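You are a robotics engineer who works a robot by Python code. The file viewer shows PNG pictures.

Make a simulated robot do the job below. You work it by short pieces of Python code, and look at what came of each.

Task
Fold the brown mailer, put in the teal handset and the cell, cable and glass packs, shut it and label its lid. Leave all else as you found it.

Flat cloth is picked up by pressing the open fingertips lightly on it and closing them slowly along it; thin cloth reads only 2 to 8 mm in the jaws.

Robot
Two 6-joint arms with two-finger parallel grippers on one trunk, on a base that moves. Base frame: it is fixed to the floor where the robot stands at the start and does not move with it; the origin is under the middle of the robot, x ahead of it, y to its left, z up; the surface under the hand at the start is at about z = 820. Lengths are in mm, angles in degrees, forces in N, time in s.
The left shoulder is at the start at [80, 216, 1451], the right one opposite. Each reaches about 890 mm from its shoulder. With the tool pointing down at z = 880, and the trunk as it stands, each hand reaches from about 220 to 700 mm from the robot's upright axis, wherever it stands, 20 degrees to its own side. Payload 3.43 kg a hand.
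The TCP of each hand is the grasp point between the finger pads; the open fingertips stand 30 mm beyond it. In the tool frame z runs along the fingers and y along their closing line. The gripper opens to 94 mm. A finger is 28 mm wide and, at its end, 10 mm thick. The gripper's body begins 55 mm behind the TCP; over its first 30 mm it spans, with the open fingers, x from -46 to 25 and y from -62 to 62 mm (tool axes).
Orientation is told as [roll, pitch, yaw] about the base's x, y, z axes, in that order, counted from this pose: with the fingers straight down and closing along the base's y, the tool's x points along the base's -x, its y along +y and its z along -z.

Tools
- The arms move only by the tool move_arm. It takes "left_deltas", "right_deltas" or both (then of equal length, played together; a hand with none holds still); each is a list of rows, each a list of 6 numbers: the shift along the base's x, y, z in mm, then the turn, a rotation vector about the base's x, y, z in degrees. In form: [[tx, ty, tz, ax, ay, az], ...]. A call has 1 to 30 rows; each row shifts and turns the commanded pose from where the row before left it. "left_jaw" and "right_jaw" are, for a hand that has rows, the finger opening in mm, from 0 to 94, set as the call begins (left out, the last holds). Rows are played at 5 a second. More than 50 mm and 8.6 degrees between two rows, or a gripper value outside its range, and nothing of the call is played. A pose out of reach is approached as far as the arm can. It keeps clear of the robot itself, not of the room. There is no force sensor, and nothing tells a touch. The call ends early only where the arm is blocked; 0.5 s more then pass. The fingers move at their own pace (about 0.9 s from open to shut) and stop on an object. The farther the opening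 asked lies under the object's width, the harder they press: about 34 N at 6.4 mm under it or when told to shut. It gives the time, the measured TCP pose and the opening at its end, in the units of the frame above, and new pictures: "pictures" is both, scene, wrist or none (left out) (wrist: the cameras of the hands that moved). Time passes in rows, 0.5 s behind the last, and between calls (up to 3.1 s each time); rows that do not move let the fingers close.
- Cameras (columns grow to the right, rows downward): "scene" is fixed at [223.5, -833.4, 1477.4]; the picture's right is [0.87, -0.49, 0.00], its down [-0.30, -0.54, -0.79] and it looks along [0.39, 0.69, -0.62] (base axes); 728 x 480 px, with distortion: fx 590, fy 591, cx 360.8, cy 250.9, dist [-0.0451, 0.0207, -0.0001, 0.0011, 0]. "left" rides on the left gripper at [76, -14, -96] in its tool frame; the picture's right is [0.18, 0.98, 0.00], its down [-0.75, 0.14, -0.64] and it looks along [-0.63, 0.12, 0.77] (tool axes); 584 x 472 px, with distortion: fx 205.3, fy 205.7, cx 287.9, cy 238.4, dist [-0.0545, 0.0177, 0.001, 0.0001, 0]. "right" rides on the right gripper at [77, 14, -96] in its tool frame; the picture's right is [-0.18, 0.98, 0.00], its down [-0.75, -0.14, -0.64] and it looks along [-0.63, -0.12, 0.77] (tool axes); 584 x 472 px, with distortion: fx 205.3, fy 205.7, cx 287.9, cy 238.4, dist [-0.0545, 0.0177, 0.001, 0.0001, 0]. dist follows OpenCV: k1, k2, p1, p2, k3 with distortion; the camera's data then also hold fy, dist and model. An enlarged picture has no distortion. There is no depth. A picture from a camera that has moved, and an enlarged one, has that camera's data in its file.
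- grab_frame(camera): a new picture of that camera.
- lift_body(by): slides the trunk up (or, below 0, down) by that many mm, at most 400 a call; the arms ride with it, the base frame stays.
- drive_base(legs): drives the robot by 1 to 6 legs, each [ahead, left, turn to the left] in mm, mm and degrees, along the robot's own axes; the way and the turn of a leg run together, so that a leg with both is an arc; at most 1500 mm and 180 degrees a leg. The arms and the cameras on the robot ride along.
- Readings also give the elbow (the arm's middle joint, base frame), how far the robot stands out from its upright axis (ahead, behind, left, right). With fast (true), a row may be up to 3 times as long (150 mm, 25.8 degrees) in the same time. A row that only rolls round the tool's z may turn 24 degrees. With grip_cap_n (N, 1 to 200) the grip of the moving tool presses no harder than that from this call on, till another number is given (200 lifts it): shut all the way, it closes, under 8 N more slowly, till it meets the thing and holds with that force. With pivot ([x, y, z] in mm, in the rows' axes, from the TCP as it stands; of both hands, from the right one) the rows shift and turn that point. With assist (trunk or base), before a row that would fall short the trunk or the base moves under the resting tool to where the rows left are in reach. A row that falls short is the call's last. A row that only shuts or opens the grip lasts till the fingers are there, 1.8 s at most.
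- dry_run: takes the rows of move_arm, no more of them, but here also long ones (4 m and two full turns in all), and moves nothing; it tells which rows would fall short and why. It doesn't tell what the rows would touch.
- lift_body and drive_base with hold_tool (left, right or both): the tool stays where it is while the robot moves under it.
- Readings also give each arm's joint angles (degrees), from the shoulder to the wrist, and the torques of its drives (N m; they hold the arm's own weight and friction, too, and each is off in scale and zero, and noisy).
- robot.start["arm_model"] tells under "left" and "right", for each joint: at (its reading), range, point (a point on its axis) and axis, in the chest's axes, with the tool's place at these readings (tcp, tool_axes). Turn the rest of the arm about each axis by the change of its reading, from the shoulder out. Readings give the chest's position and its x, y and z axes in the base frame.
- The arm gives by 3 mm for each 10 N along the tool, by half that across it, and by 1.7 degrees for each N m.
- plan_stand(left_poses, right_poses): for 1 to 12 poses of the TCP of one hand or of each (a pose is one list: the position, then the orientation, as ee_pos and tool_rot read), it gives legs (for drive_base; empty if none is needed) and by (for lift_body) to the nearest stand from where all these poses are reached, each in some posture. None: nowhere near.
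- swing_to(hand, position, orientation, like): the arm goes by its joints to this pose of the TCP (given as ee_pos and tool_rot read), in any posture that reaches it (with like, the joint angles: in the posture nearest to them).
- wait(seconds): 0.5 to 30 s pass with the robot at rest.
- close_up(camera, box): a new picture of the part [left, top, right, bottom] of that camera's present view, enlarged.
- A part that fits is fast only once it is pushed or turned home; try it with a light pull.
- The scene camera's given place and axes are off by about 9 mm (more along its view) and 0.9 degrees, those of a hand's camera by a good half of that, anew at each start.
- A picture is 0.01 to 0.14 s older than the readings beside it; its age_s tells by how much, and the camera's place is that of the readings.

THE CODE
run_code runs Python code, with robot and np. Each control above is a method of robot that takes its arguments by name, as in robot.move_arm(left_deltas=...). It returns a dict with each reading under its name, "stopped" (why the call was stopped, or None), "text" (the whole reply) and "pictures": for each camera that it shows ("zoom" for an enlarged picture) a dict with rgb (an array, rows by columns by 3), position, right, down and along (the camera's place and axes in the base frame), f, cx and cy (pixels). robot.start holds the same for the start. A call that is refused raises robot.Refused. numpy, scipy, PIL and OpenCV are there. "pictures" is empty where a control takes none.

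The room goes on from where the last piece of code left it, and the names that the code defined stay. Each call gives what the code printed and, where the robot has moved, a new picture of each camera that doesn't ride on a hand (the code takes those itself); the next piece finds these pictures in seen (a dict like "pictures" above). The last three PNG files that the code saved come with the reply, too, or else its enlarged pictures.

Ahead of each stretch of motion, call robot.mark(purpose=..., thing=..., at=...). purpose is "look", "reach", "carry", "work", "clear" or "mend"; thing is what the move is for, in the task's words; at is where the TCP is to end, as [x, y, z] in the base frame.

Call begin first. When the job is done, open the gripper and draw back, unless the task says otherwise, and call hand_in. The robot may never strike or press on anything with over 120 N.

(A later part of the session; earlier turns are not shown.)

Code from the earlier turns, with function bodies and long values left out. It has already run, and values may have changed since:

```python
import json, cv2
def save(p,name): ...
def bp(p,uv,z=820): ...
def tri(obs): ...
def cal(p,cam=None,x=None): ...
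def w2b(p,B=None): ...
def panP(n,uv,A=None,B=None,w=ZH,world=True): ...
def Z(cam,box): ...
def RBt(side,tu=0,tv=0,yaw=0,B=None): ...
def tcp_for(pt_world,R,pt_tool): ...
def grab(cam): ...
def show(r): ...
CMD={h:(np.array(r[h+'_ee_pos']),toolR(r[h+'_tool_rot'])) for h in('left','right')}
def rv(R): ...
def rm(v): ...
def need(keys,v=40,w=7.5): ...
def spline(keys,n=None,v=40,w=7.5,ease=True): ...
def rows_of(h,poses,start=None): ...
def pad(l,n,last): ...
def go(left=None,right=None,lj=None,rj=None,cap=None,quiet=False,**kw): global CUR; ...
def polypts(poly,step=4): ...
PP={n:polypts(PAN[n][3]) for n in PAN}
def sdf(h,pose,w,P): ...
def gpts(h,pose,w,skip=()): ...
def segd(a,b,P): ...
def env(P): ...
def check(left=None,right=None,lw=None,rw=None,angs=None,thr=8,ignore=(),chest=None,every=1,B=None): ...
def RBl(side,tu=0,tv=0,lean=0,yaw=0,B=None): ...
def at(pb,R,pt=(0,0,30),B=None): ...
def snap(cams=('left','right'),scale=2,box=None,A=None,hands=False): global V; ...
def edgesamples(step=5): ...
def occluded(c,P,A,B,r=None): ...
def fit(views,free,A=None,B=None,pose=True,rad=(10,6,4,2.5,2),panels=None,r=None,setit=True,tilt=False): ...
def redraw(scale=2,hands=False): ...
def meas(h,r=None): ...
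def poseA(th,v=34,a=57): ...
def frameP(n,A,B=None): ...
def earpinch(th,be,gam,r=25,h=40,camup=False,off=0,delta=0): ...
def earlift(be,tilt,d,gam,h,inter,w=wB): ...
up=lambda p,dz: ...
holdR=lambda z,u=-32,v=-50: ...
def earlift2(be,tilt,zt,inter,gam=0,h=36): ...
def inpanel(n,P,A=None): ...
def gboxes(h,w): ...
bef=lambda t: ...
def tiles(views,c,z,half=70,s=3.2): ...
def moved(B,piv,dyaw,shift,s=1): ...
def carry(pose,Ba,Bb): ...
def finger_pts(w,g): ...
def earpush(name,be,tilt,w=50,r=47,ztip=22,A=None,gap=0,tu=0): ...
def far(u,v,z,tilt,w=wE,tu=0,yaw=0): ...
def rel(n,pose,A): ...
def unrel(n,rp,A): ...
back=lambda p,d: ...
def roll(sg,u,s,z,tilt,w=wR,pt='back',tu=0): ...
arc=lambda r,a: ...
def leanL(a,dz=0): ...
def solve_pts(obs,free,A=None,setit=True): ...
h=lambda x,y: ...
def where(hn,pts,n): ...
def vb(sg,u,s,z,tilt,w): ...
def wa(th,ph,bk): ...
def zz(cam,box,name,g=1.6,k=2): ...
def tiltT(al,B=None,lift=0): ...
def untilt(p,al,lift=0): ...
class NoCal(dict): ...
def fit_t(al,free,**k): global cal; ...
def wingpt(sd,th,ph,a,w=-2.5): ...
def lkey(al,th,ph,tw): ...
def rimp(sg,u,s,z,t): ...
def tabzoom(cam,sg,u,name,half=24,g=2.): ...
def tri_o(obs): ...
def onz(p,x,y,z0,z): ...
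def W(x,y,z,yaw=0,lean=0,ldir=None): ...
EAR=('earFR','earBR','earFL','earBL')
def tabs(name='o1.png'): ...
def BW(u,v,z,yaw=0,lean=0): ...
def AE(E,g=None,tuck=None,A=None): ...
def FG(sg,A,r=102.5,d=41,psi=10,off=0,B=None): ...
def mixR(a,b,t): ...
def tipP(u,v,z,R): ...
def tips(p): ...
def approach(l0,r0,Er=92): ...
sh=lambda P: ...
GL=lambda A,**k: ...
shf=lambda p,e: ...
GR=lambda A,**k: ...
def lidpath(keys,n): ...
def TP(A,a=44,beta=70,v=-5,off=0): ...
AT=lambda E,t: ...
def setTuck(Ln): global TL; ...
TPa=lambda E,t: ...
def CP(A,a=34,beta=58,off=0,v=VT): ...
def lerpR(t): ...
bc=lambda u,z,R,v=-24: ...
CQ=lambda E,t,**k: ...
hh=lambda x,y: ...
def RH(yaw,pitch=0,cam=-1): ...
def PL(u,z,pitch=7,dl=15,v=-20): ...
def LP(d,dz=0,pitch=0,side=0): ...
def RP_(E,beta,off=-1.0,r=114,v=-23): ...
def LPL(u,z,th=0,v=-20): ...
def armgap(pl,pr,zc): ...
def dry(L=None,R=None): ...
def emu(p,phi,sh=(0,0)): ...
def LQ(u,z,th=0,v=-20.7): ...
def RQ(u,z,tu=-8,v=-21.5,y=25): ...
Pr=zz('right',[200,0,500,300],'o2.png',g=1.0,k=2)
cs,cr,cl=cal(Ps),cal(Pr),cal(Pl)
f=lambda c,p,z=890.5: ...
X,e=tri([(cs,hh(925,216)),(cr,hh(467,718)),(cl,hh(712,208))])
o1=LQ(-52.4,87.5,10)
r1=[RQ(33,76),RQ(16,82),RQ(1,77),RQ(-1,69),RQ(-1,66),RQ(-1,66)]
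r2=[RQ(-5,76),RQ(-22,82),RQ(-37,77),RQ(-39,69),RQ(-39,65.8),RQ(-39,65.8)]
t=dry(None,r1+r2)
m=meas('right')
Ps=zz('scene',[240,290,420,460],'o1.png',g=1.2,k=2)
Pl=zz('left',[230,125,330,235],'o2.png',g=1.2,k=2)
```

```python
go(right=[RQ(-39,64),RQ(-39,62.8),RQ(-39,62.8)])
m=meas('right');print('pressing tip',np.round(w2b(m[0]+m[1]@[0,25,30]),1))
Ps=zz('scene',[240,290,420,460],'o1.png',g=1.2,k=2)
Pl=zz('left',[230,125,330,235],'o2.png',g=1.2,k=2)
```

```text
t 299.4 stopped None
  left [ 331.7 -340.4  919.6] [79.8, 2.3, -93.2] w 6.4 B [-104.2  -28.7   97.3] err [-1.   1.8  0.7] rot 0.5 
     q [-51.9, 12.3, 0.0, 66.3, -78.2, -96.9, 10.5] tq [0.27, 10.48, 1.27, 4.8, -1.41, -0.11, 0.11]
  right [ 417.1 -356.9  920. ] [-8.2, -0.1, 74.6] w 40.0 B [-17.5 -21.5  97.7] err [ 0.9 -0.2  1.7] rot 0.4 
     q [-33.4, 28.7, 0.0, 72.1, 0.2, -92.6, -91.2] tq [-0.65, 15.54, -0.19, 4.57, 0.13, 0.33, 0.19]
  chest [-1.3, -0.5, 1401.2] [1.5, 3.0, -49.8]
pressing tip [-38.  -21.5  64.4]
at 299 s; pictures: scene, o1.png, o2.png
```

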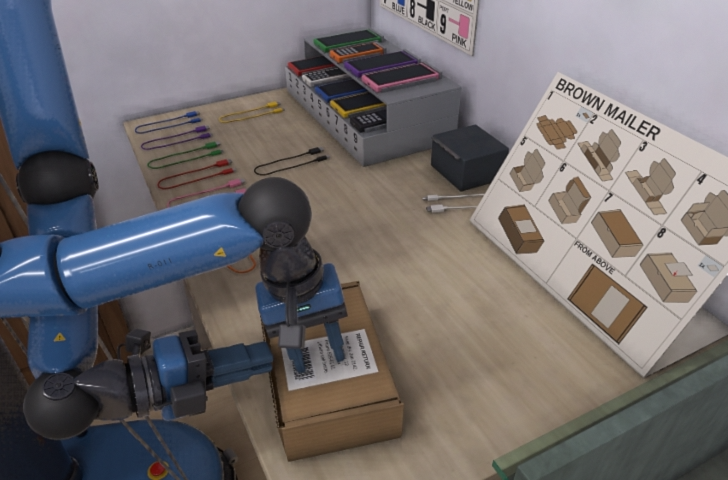

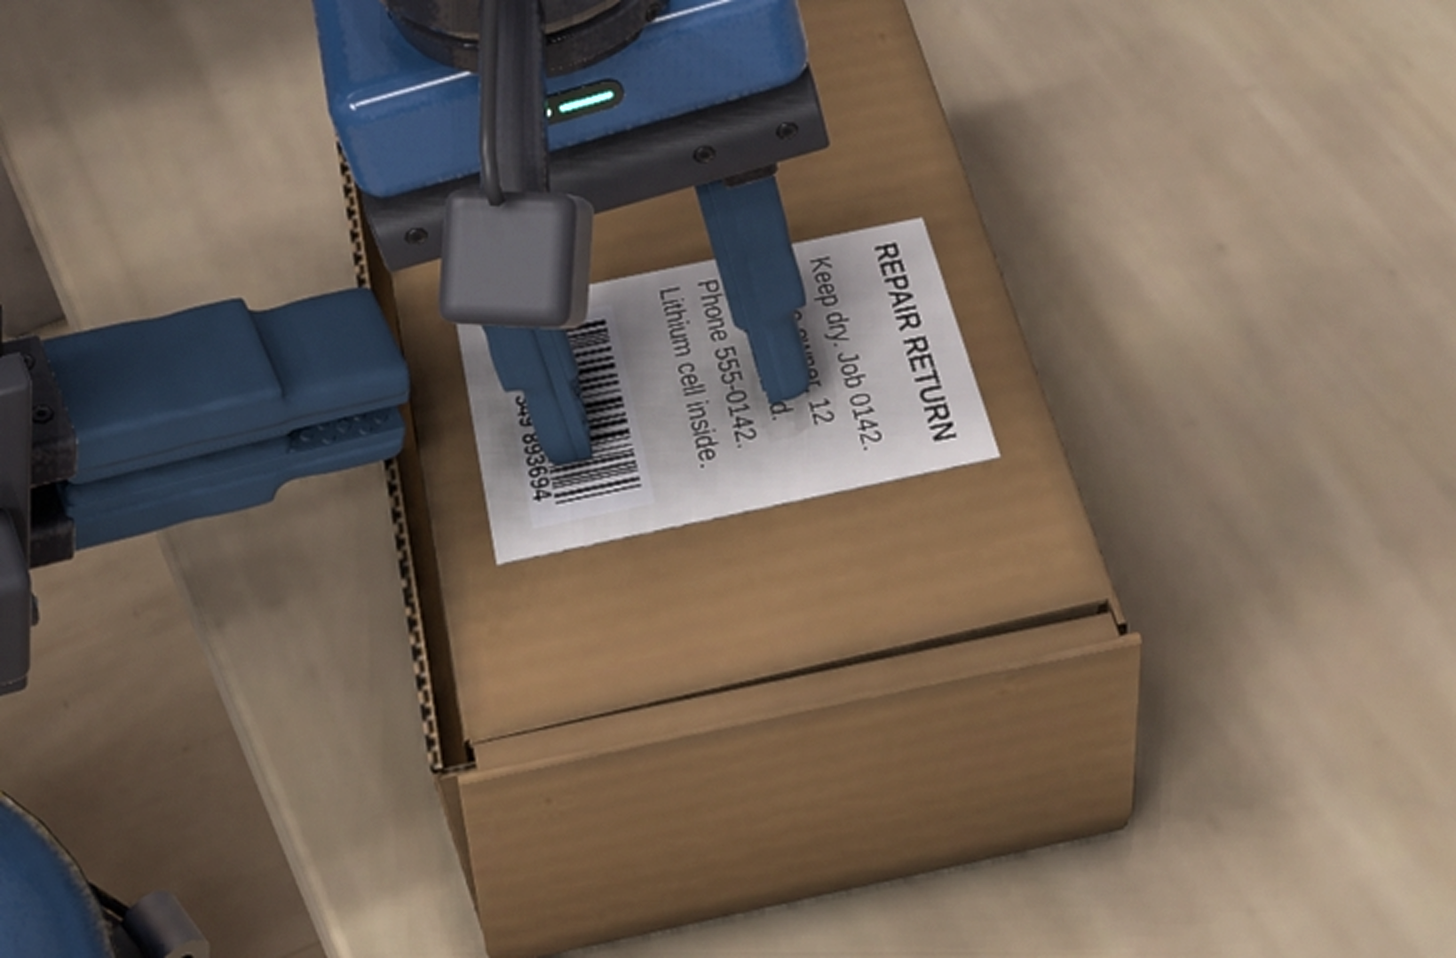

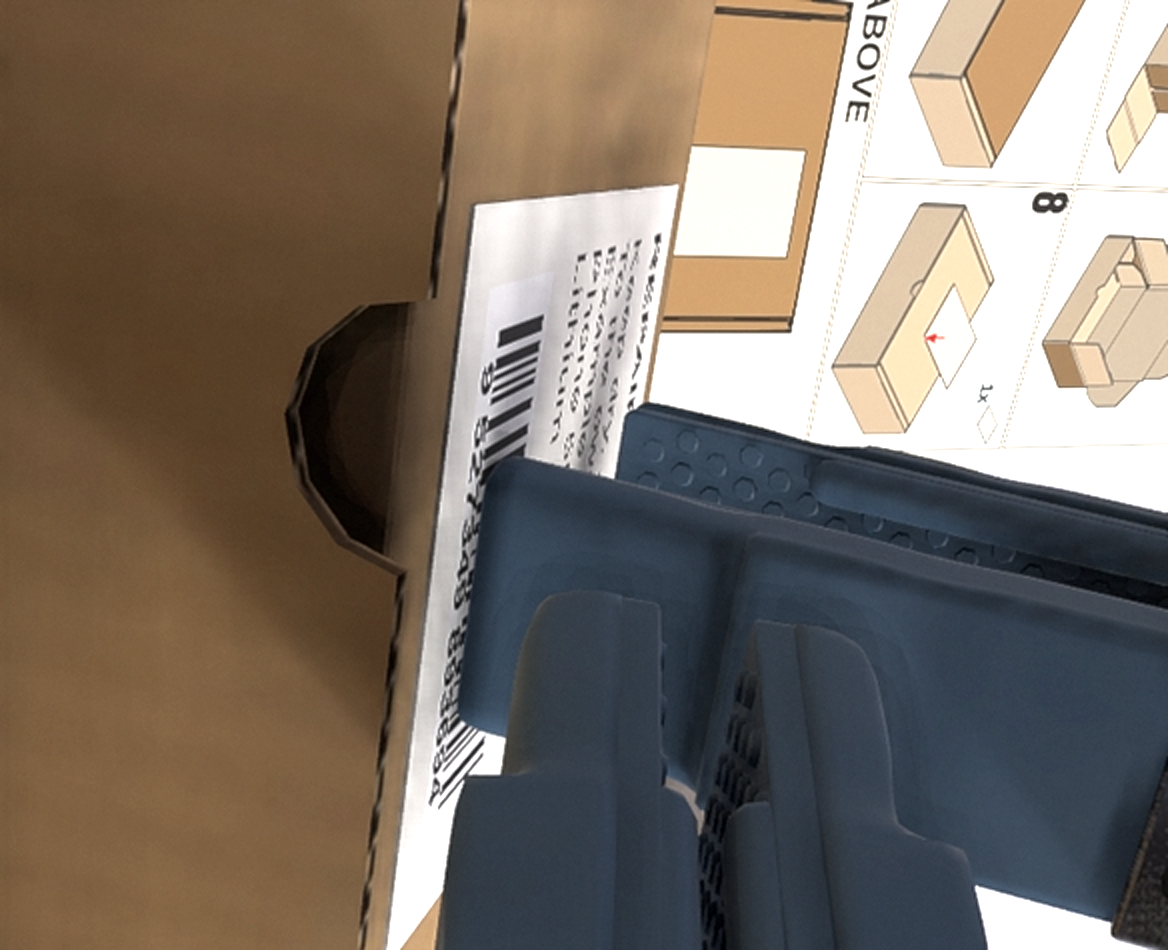

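```python
gl=CMD['left'];gr=CMD['right']
fl=LQ(-125,175,10,v=70);fr=RQ(-20,200,-8,v=-95)
l=spline([gl,LQ(-100,122,10,v=-10),fl],v=36)
r1=spline([gr,RQ(-39,100),fr],n=len(l)+1)
check(l,r1,60,60,thr=10,ignore=EAR,every=2)
t=dry(l,r1);print(t);assert t.startswith('every')
robot.mark(purpose='clear',thing='brown mailer',at=[float(x) for x in fr[0]])
go(l,r1[:1]+r1[1:],lj=60)
Ps=zz('scene',[240,270,420,470],'o1.png',g=1.25,k=2)
save(cv2.resize(grab('left')['rgb'],None,fx=2,fy=2,interpolation=cv2.INTER_CUBIC),'o2.png')
save(cv2.resize(grab('right')['rgb'],None,fx=2,fy=2,interpolation=cv2.INTER_CUBIC),'o3.png')
```

```text
0 |L J[-53  11  71 -79 -99   7] |R J[-34  29  75   0 -96 -91] |hands 3
 2 |L J[ -55    3   89  -80 -102   -3] |R J[ -32   32   81    0 -105  -92] |hands -4
 4 |L J[ -57   -5  101  -81 -105   -6] |R J[ -27   37   81    1 -110  -97] |hands 12
 5 |L J[ -57   -5  101  -81 -105   -6] |R J[ -26   38   80    1 -111  -98] |hands 21
left hand would fall short: row 4 (row 4: the arm would meet the other arm; short by 4.0 mm and 0.0 degrees; the last pose is in reach with the trunk moved by 50.0 mm; with assist the robot looks for a place from which the rows ar
Traceback (most recent call last):
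  File "code201", line 6, in <module>
    t=dry(l,r1);print(t);assert t.startswith('every')
                                ~~~~~~~~~~~~^^^^^^^^^
AssertionError
at 299 s; pictures: scene
```

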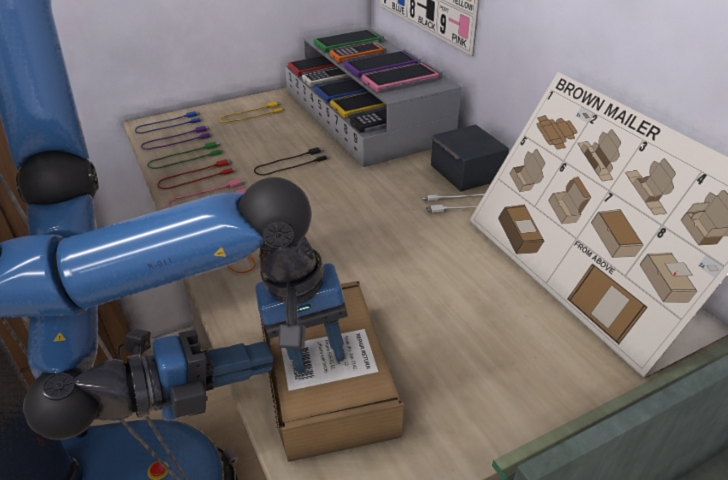

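```python
fl=LQ(-125,122,10,v=130);fr=RQ(25,195,-8,v=-80)
l=spline([gl,LQ(-108,106,10,v=10),fl],v=38)
r1=spline([gr,RQ(-34,95),fr],n=len(l))
check(l,r1,[20,45,60],40,thr=10,ignore=EAR)
t=dry(l,r1);print(t)
if t.startswith('every'):
    robot.mark(purpose='clear',thing='brown mailer',at=[float(x) for x in fr[0]])
    go(l,r1,lj=50)
    Ps=zz('scene',[240,270,420,470],'o1.png',g=1.25,k=2)
    save(cv2.resize(grab('left')['rgb'],None,fx=2,fy=2,interpolation=cv2.INTER_CUBIC),'o2.png')
    save(cv2.resize(grab('right')['rgb'],None,fx=2,fy=2,interpolation=cv2.INTER_CUBIC),'o3.png')
```

```text
0 |L J[-53  10  71 -78 -99   9] |R J[-34  29  74   0 -95 -91] |hands 26
 1 |L J[ -55    4   79  -79 -101    6] |R J[-33  31  76   0 -99 -91] |hands 35
 2 |L J[ -56   -1   86  -79 -102    5] |R J[ -32   34   76    0 -102  -92]
 3 |L J[ -57   -6   92  -79 -103    4] |R J[ -31   38   73    1 -104  -93]
 4 |L J[ -57  -11   97  -79 -104    4] |R J[ -29   43   69    1 -104  -95]
 5 |L J[ -57  -13   99  -79 -104    4] |R J[ -28   45   66    1 -103  -96]
every row is in reach
t 301.2 stopped None
  left [ 337.7 -186.   947. ] [80.2, 2.8, -93.1] w 49.6 B [-140.2  121.6  124.7] err [-0.1  1.1  0.1] rot 0.3 
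     q [-57.7, -13.4, 0.0, 99.7, -78.9, -104.0, 3.6] tq [0.46, 3.1, 1.25, 4.85, -1.45, -0.06, 0.15]
  right [ 461.8 -431.8 1050.8] [-8.2, -0.2, 74.6] w 40.0 B [ 45.8 -81.5 228.5] err [-0.2 -1.5  0.3] rot 0.4 
     q [-27.8, 45.2, 0.0, 66.2, 1.1, -103.2, -96.5] tq [-0.69, 22.24, 0.09, 6.85, 0.08, 0.38, 0.19]
  chest [0.6, -0.3, 1400.8] [1.6, 3.0, -49.8]
at 301 s; pictures: scene, o1.png, o2.png, o3.png
```

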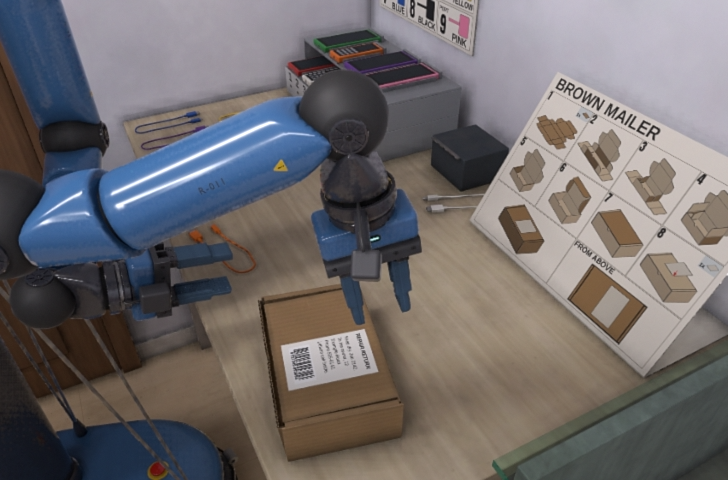

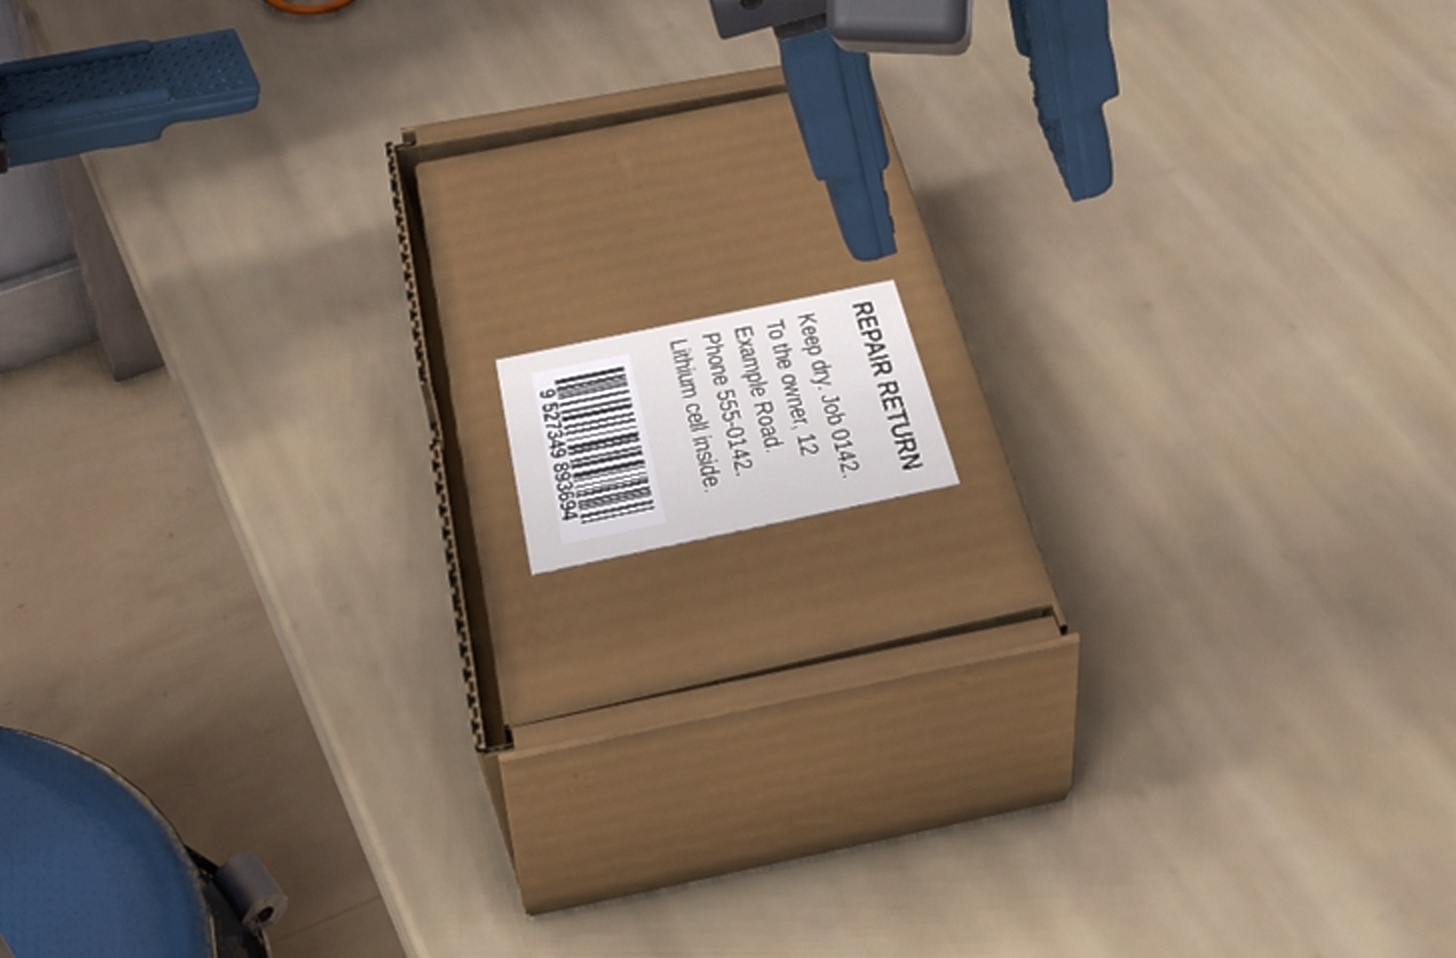

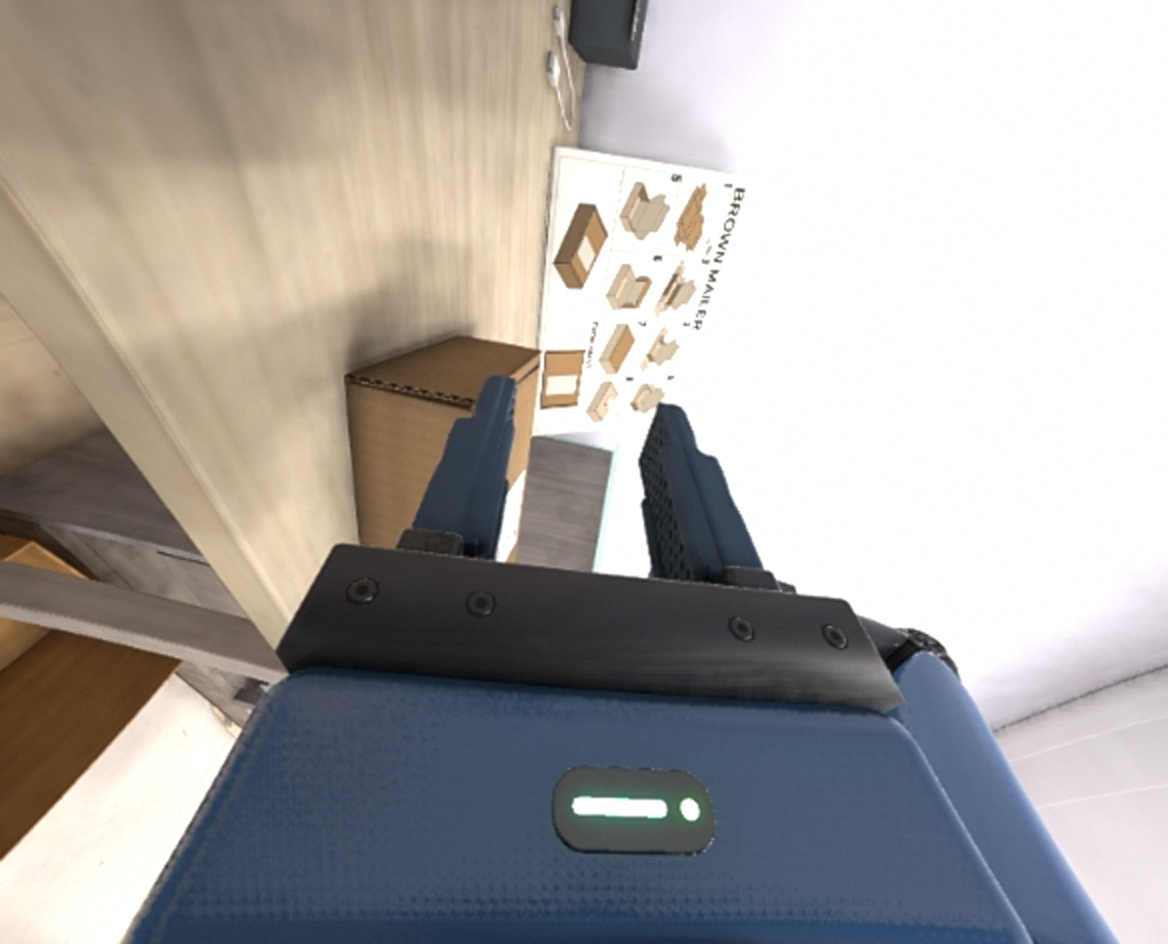

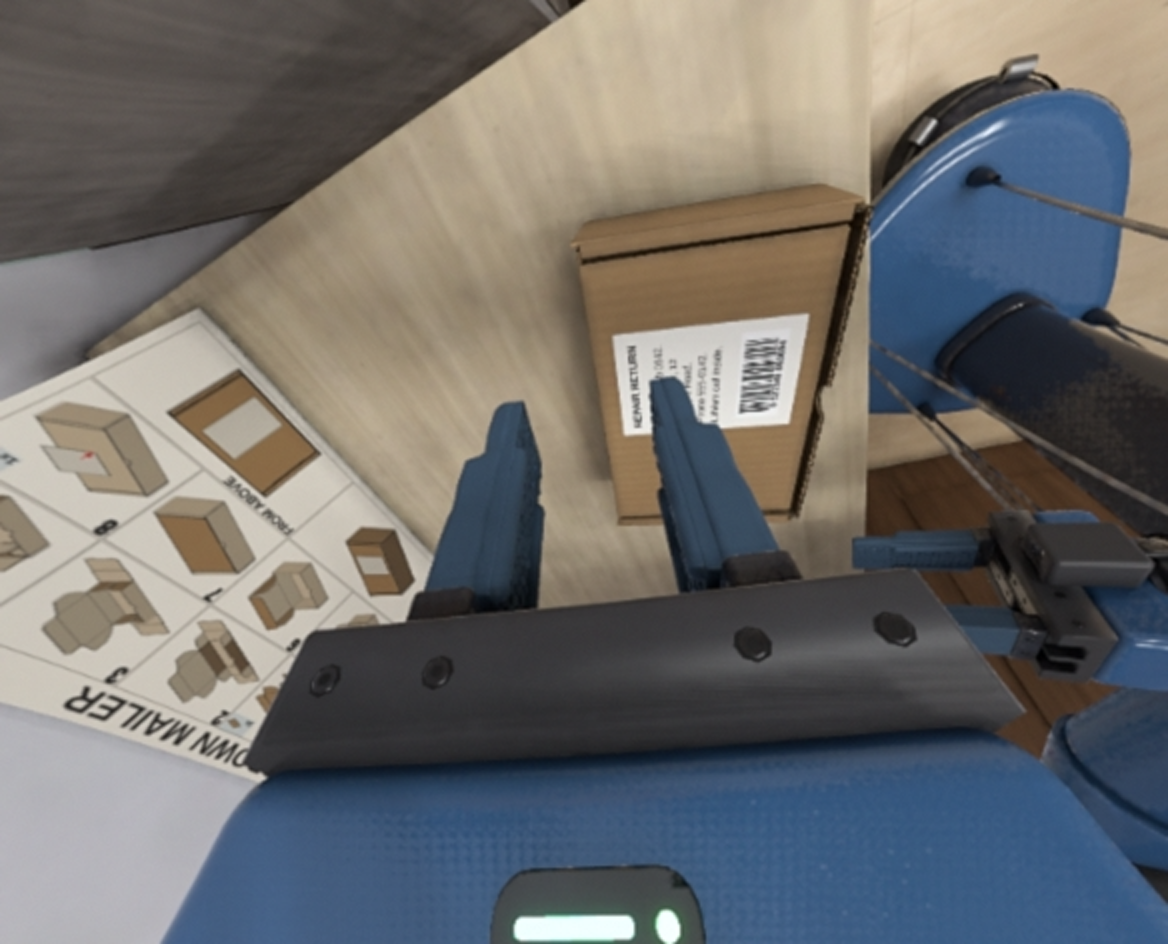

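```python
fl=LQ(-125,160,10,v=215)
l=spline([CMD['left'],fl],v=38)
check(l,None,50,40,thr=25,ignore=EAR)
t=dry(l);print(t)
before=Z('scene',[240,270,420,470])
if t.startswith('every'):
    robot.mark(purpose='clear',thing='brown mailer',at=[float(x) for x in fl[0]])
    go(l)
CUR=robot.wait(seconds=4)
after=zz('scene',[240,270,420,470],'o1.png',g=1.25,k=2)
c_=cal(after)
print('label corners',[np.round(w2b(bp(c_,hh(*p),z))[:2],1) for p,z in(((496,359),887),((532,574),887),((960,483),890),((894,280),890))])
a=cv2.cvtColor(before['rgb'],cv2.COLOR_RGB2GRAY).astype(np.float32)[150:340,225:520];b=cv2.cvtColor(after['rgb'],cv2.COLOR_RGB2GRAY).astype(np.float32)[150:340,225:520]
print('shift of lid in picture, px',cv2.phaseCorrelate(a,b))
st=robot.start['pictures']['scene']['rgb'];now=grab('scene')['rgb']
save(np.hstack([st,now]),'o2.png')
print('left to box',min(sdf('left',meas('left'),50,panP(k_,PP[k_]))[0] for k_ in('front','outL','lid')),'right',sdf('right',meas('right'),40,panP('lid',PP['lid']))[0])
```

```text
0 |L J[ -58  -16  103  -79 -104    3] |R J[ -28   45   67    1 -104  -96]
 1 |L J[ -58  -21  109  -79 -105    2] |R J[ -28   45   67    1 -104  -96]
 2 |L J[ -58  -25  114  -79 -105    1] |R J[ -28   45   67    1 -104  -96]
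 3 |L J[ -58  -27  116  -80 -106    1] |R J[ -28   45   67    1 -104  -96]
every row is in reach
t 302.4 stopped None
  left [ 361.1 -105.5  985.8] [80.1, 2.7, -93.1] w 49.6 B [-139.4  205.4  163.5] err [ 0.3 -0.2  0.9] rot 0.2 
     q [-58.6, -27.7, 0.0, 116.7, -79.5, -105.4, 1.0] tq [0.73, -1.02, 1.29, 4.9, -1.44, 0.19, 0.14]
  right [ 461.9 -431.6 1050.5] [-8.3, -0.1, 74.6] w 40.0 B [ 45.8 -81.3 228.2] err [-0.1 -1.3  0. ] rot 0.4 
     q [-27.8, 45.1, 0.0, 66.3, 1.1, -103.2, -96.4] tq [-0.75, 22.4, 0.04, 6.51, 0.15, 0.32, 0.17]
  chest [0.8, -0.2, 1400.8] [1.6, 3.0, -49.8]
label corners [array([-58.2,  16.2]), array([-58.6, -60.1]), array([ 55.8, -59.9]), array([56.2, 16.2])]
shift of lid in picture, px ((-0.0020417854697711846, -0.00406146429800458), 0.9877737546629376)
left to box 109.33550886236078 right 127.425888356382
at 306 s; pictures: scene, o1.png, o2.png
```

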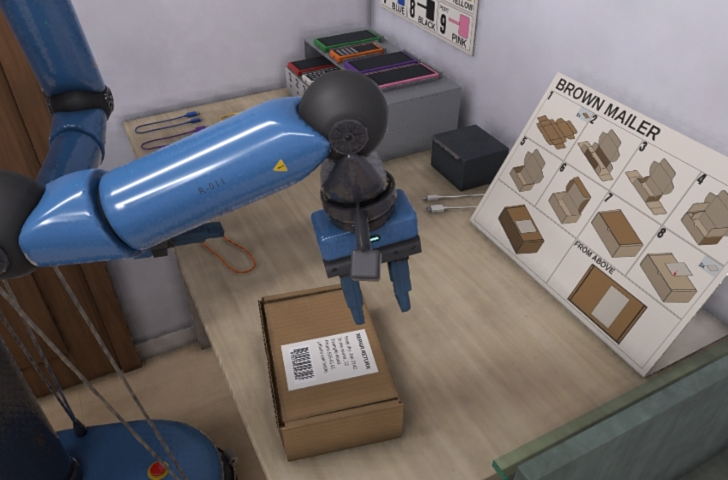

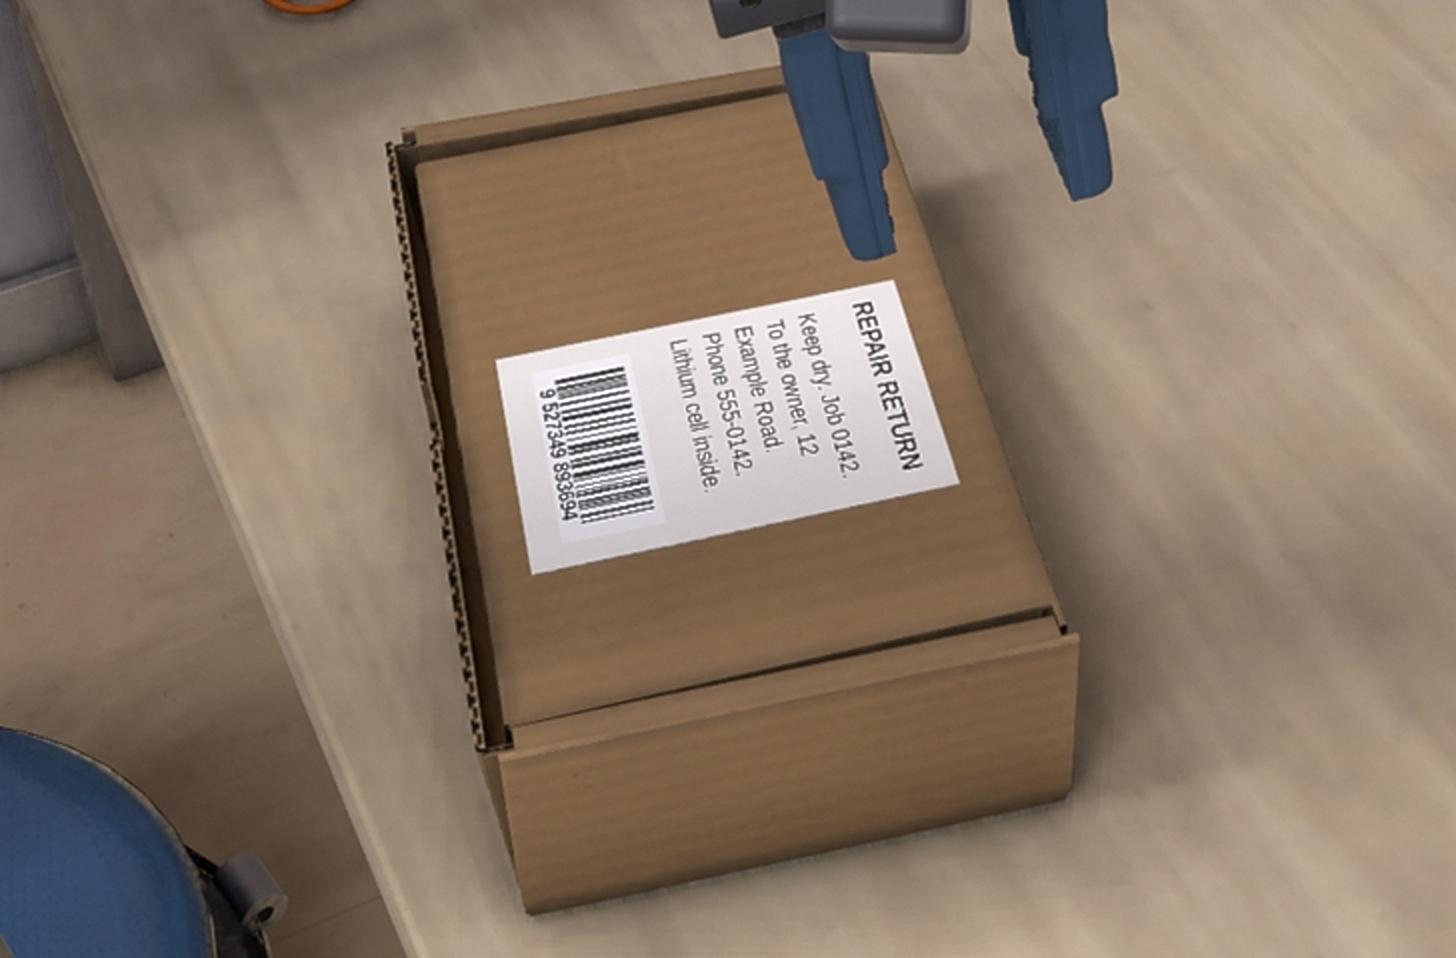

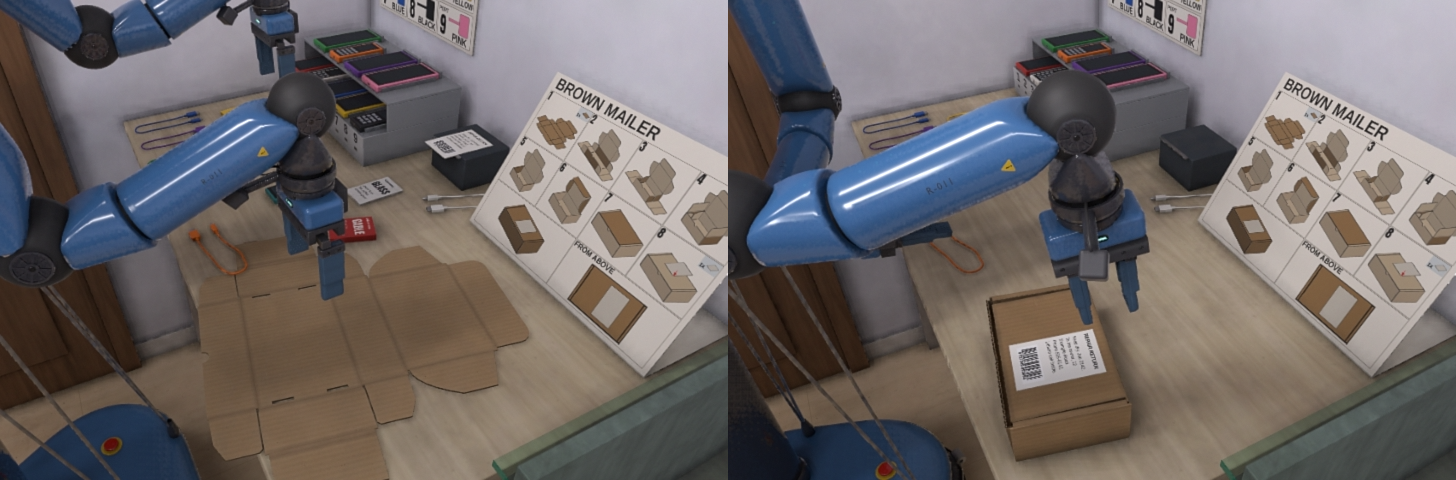

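Request:
hand_in()

```text
Handed in.
```

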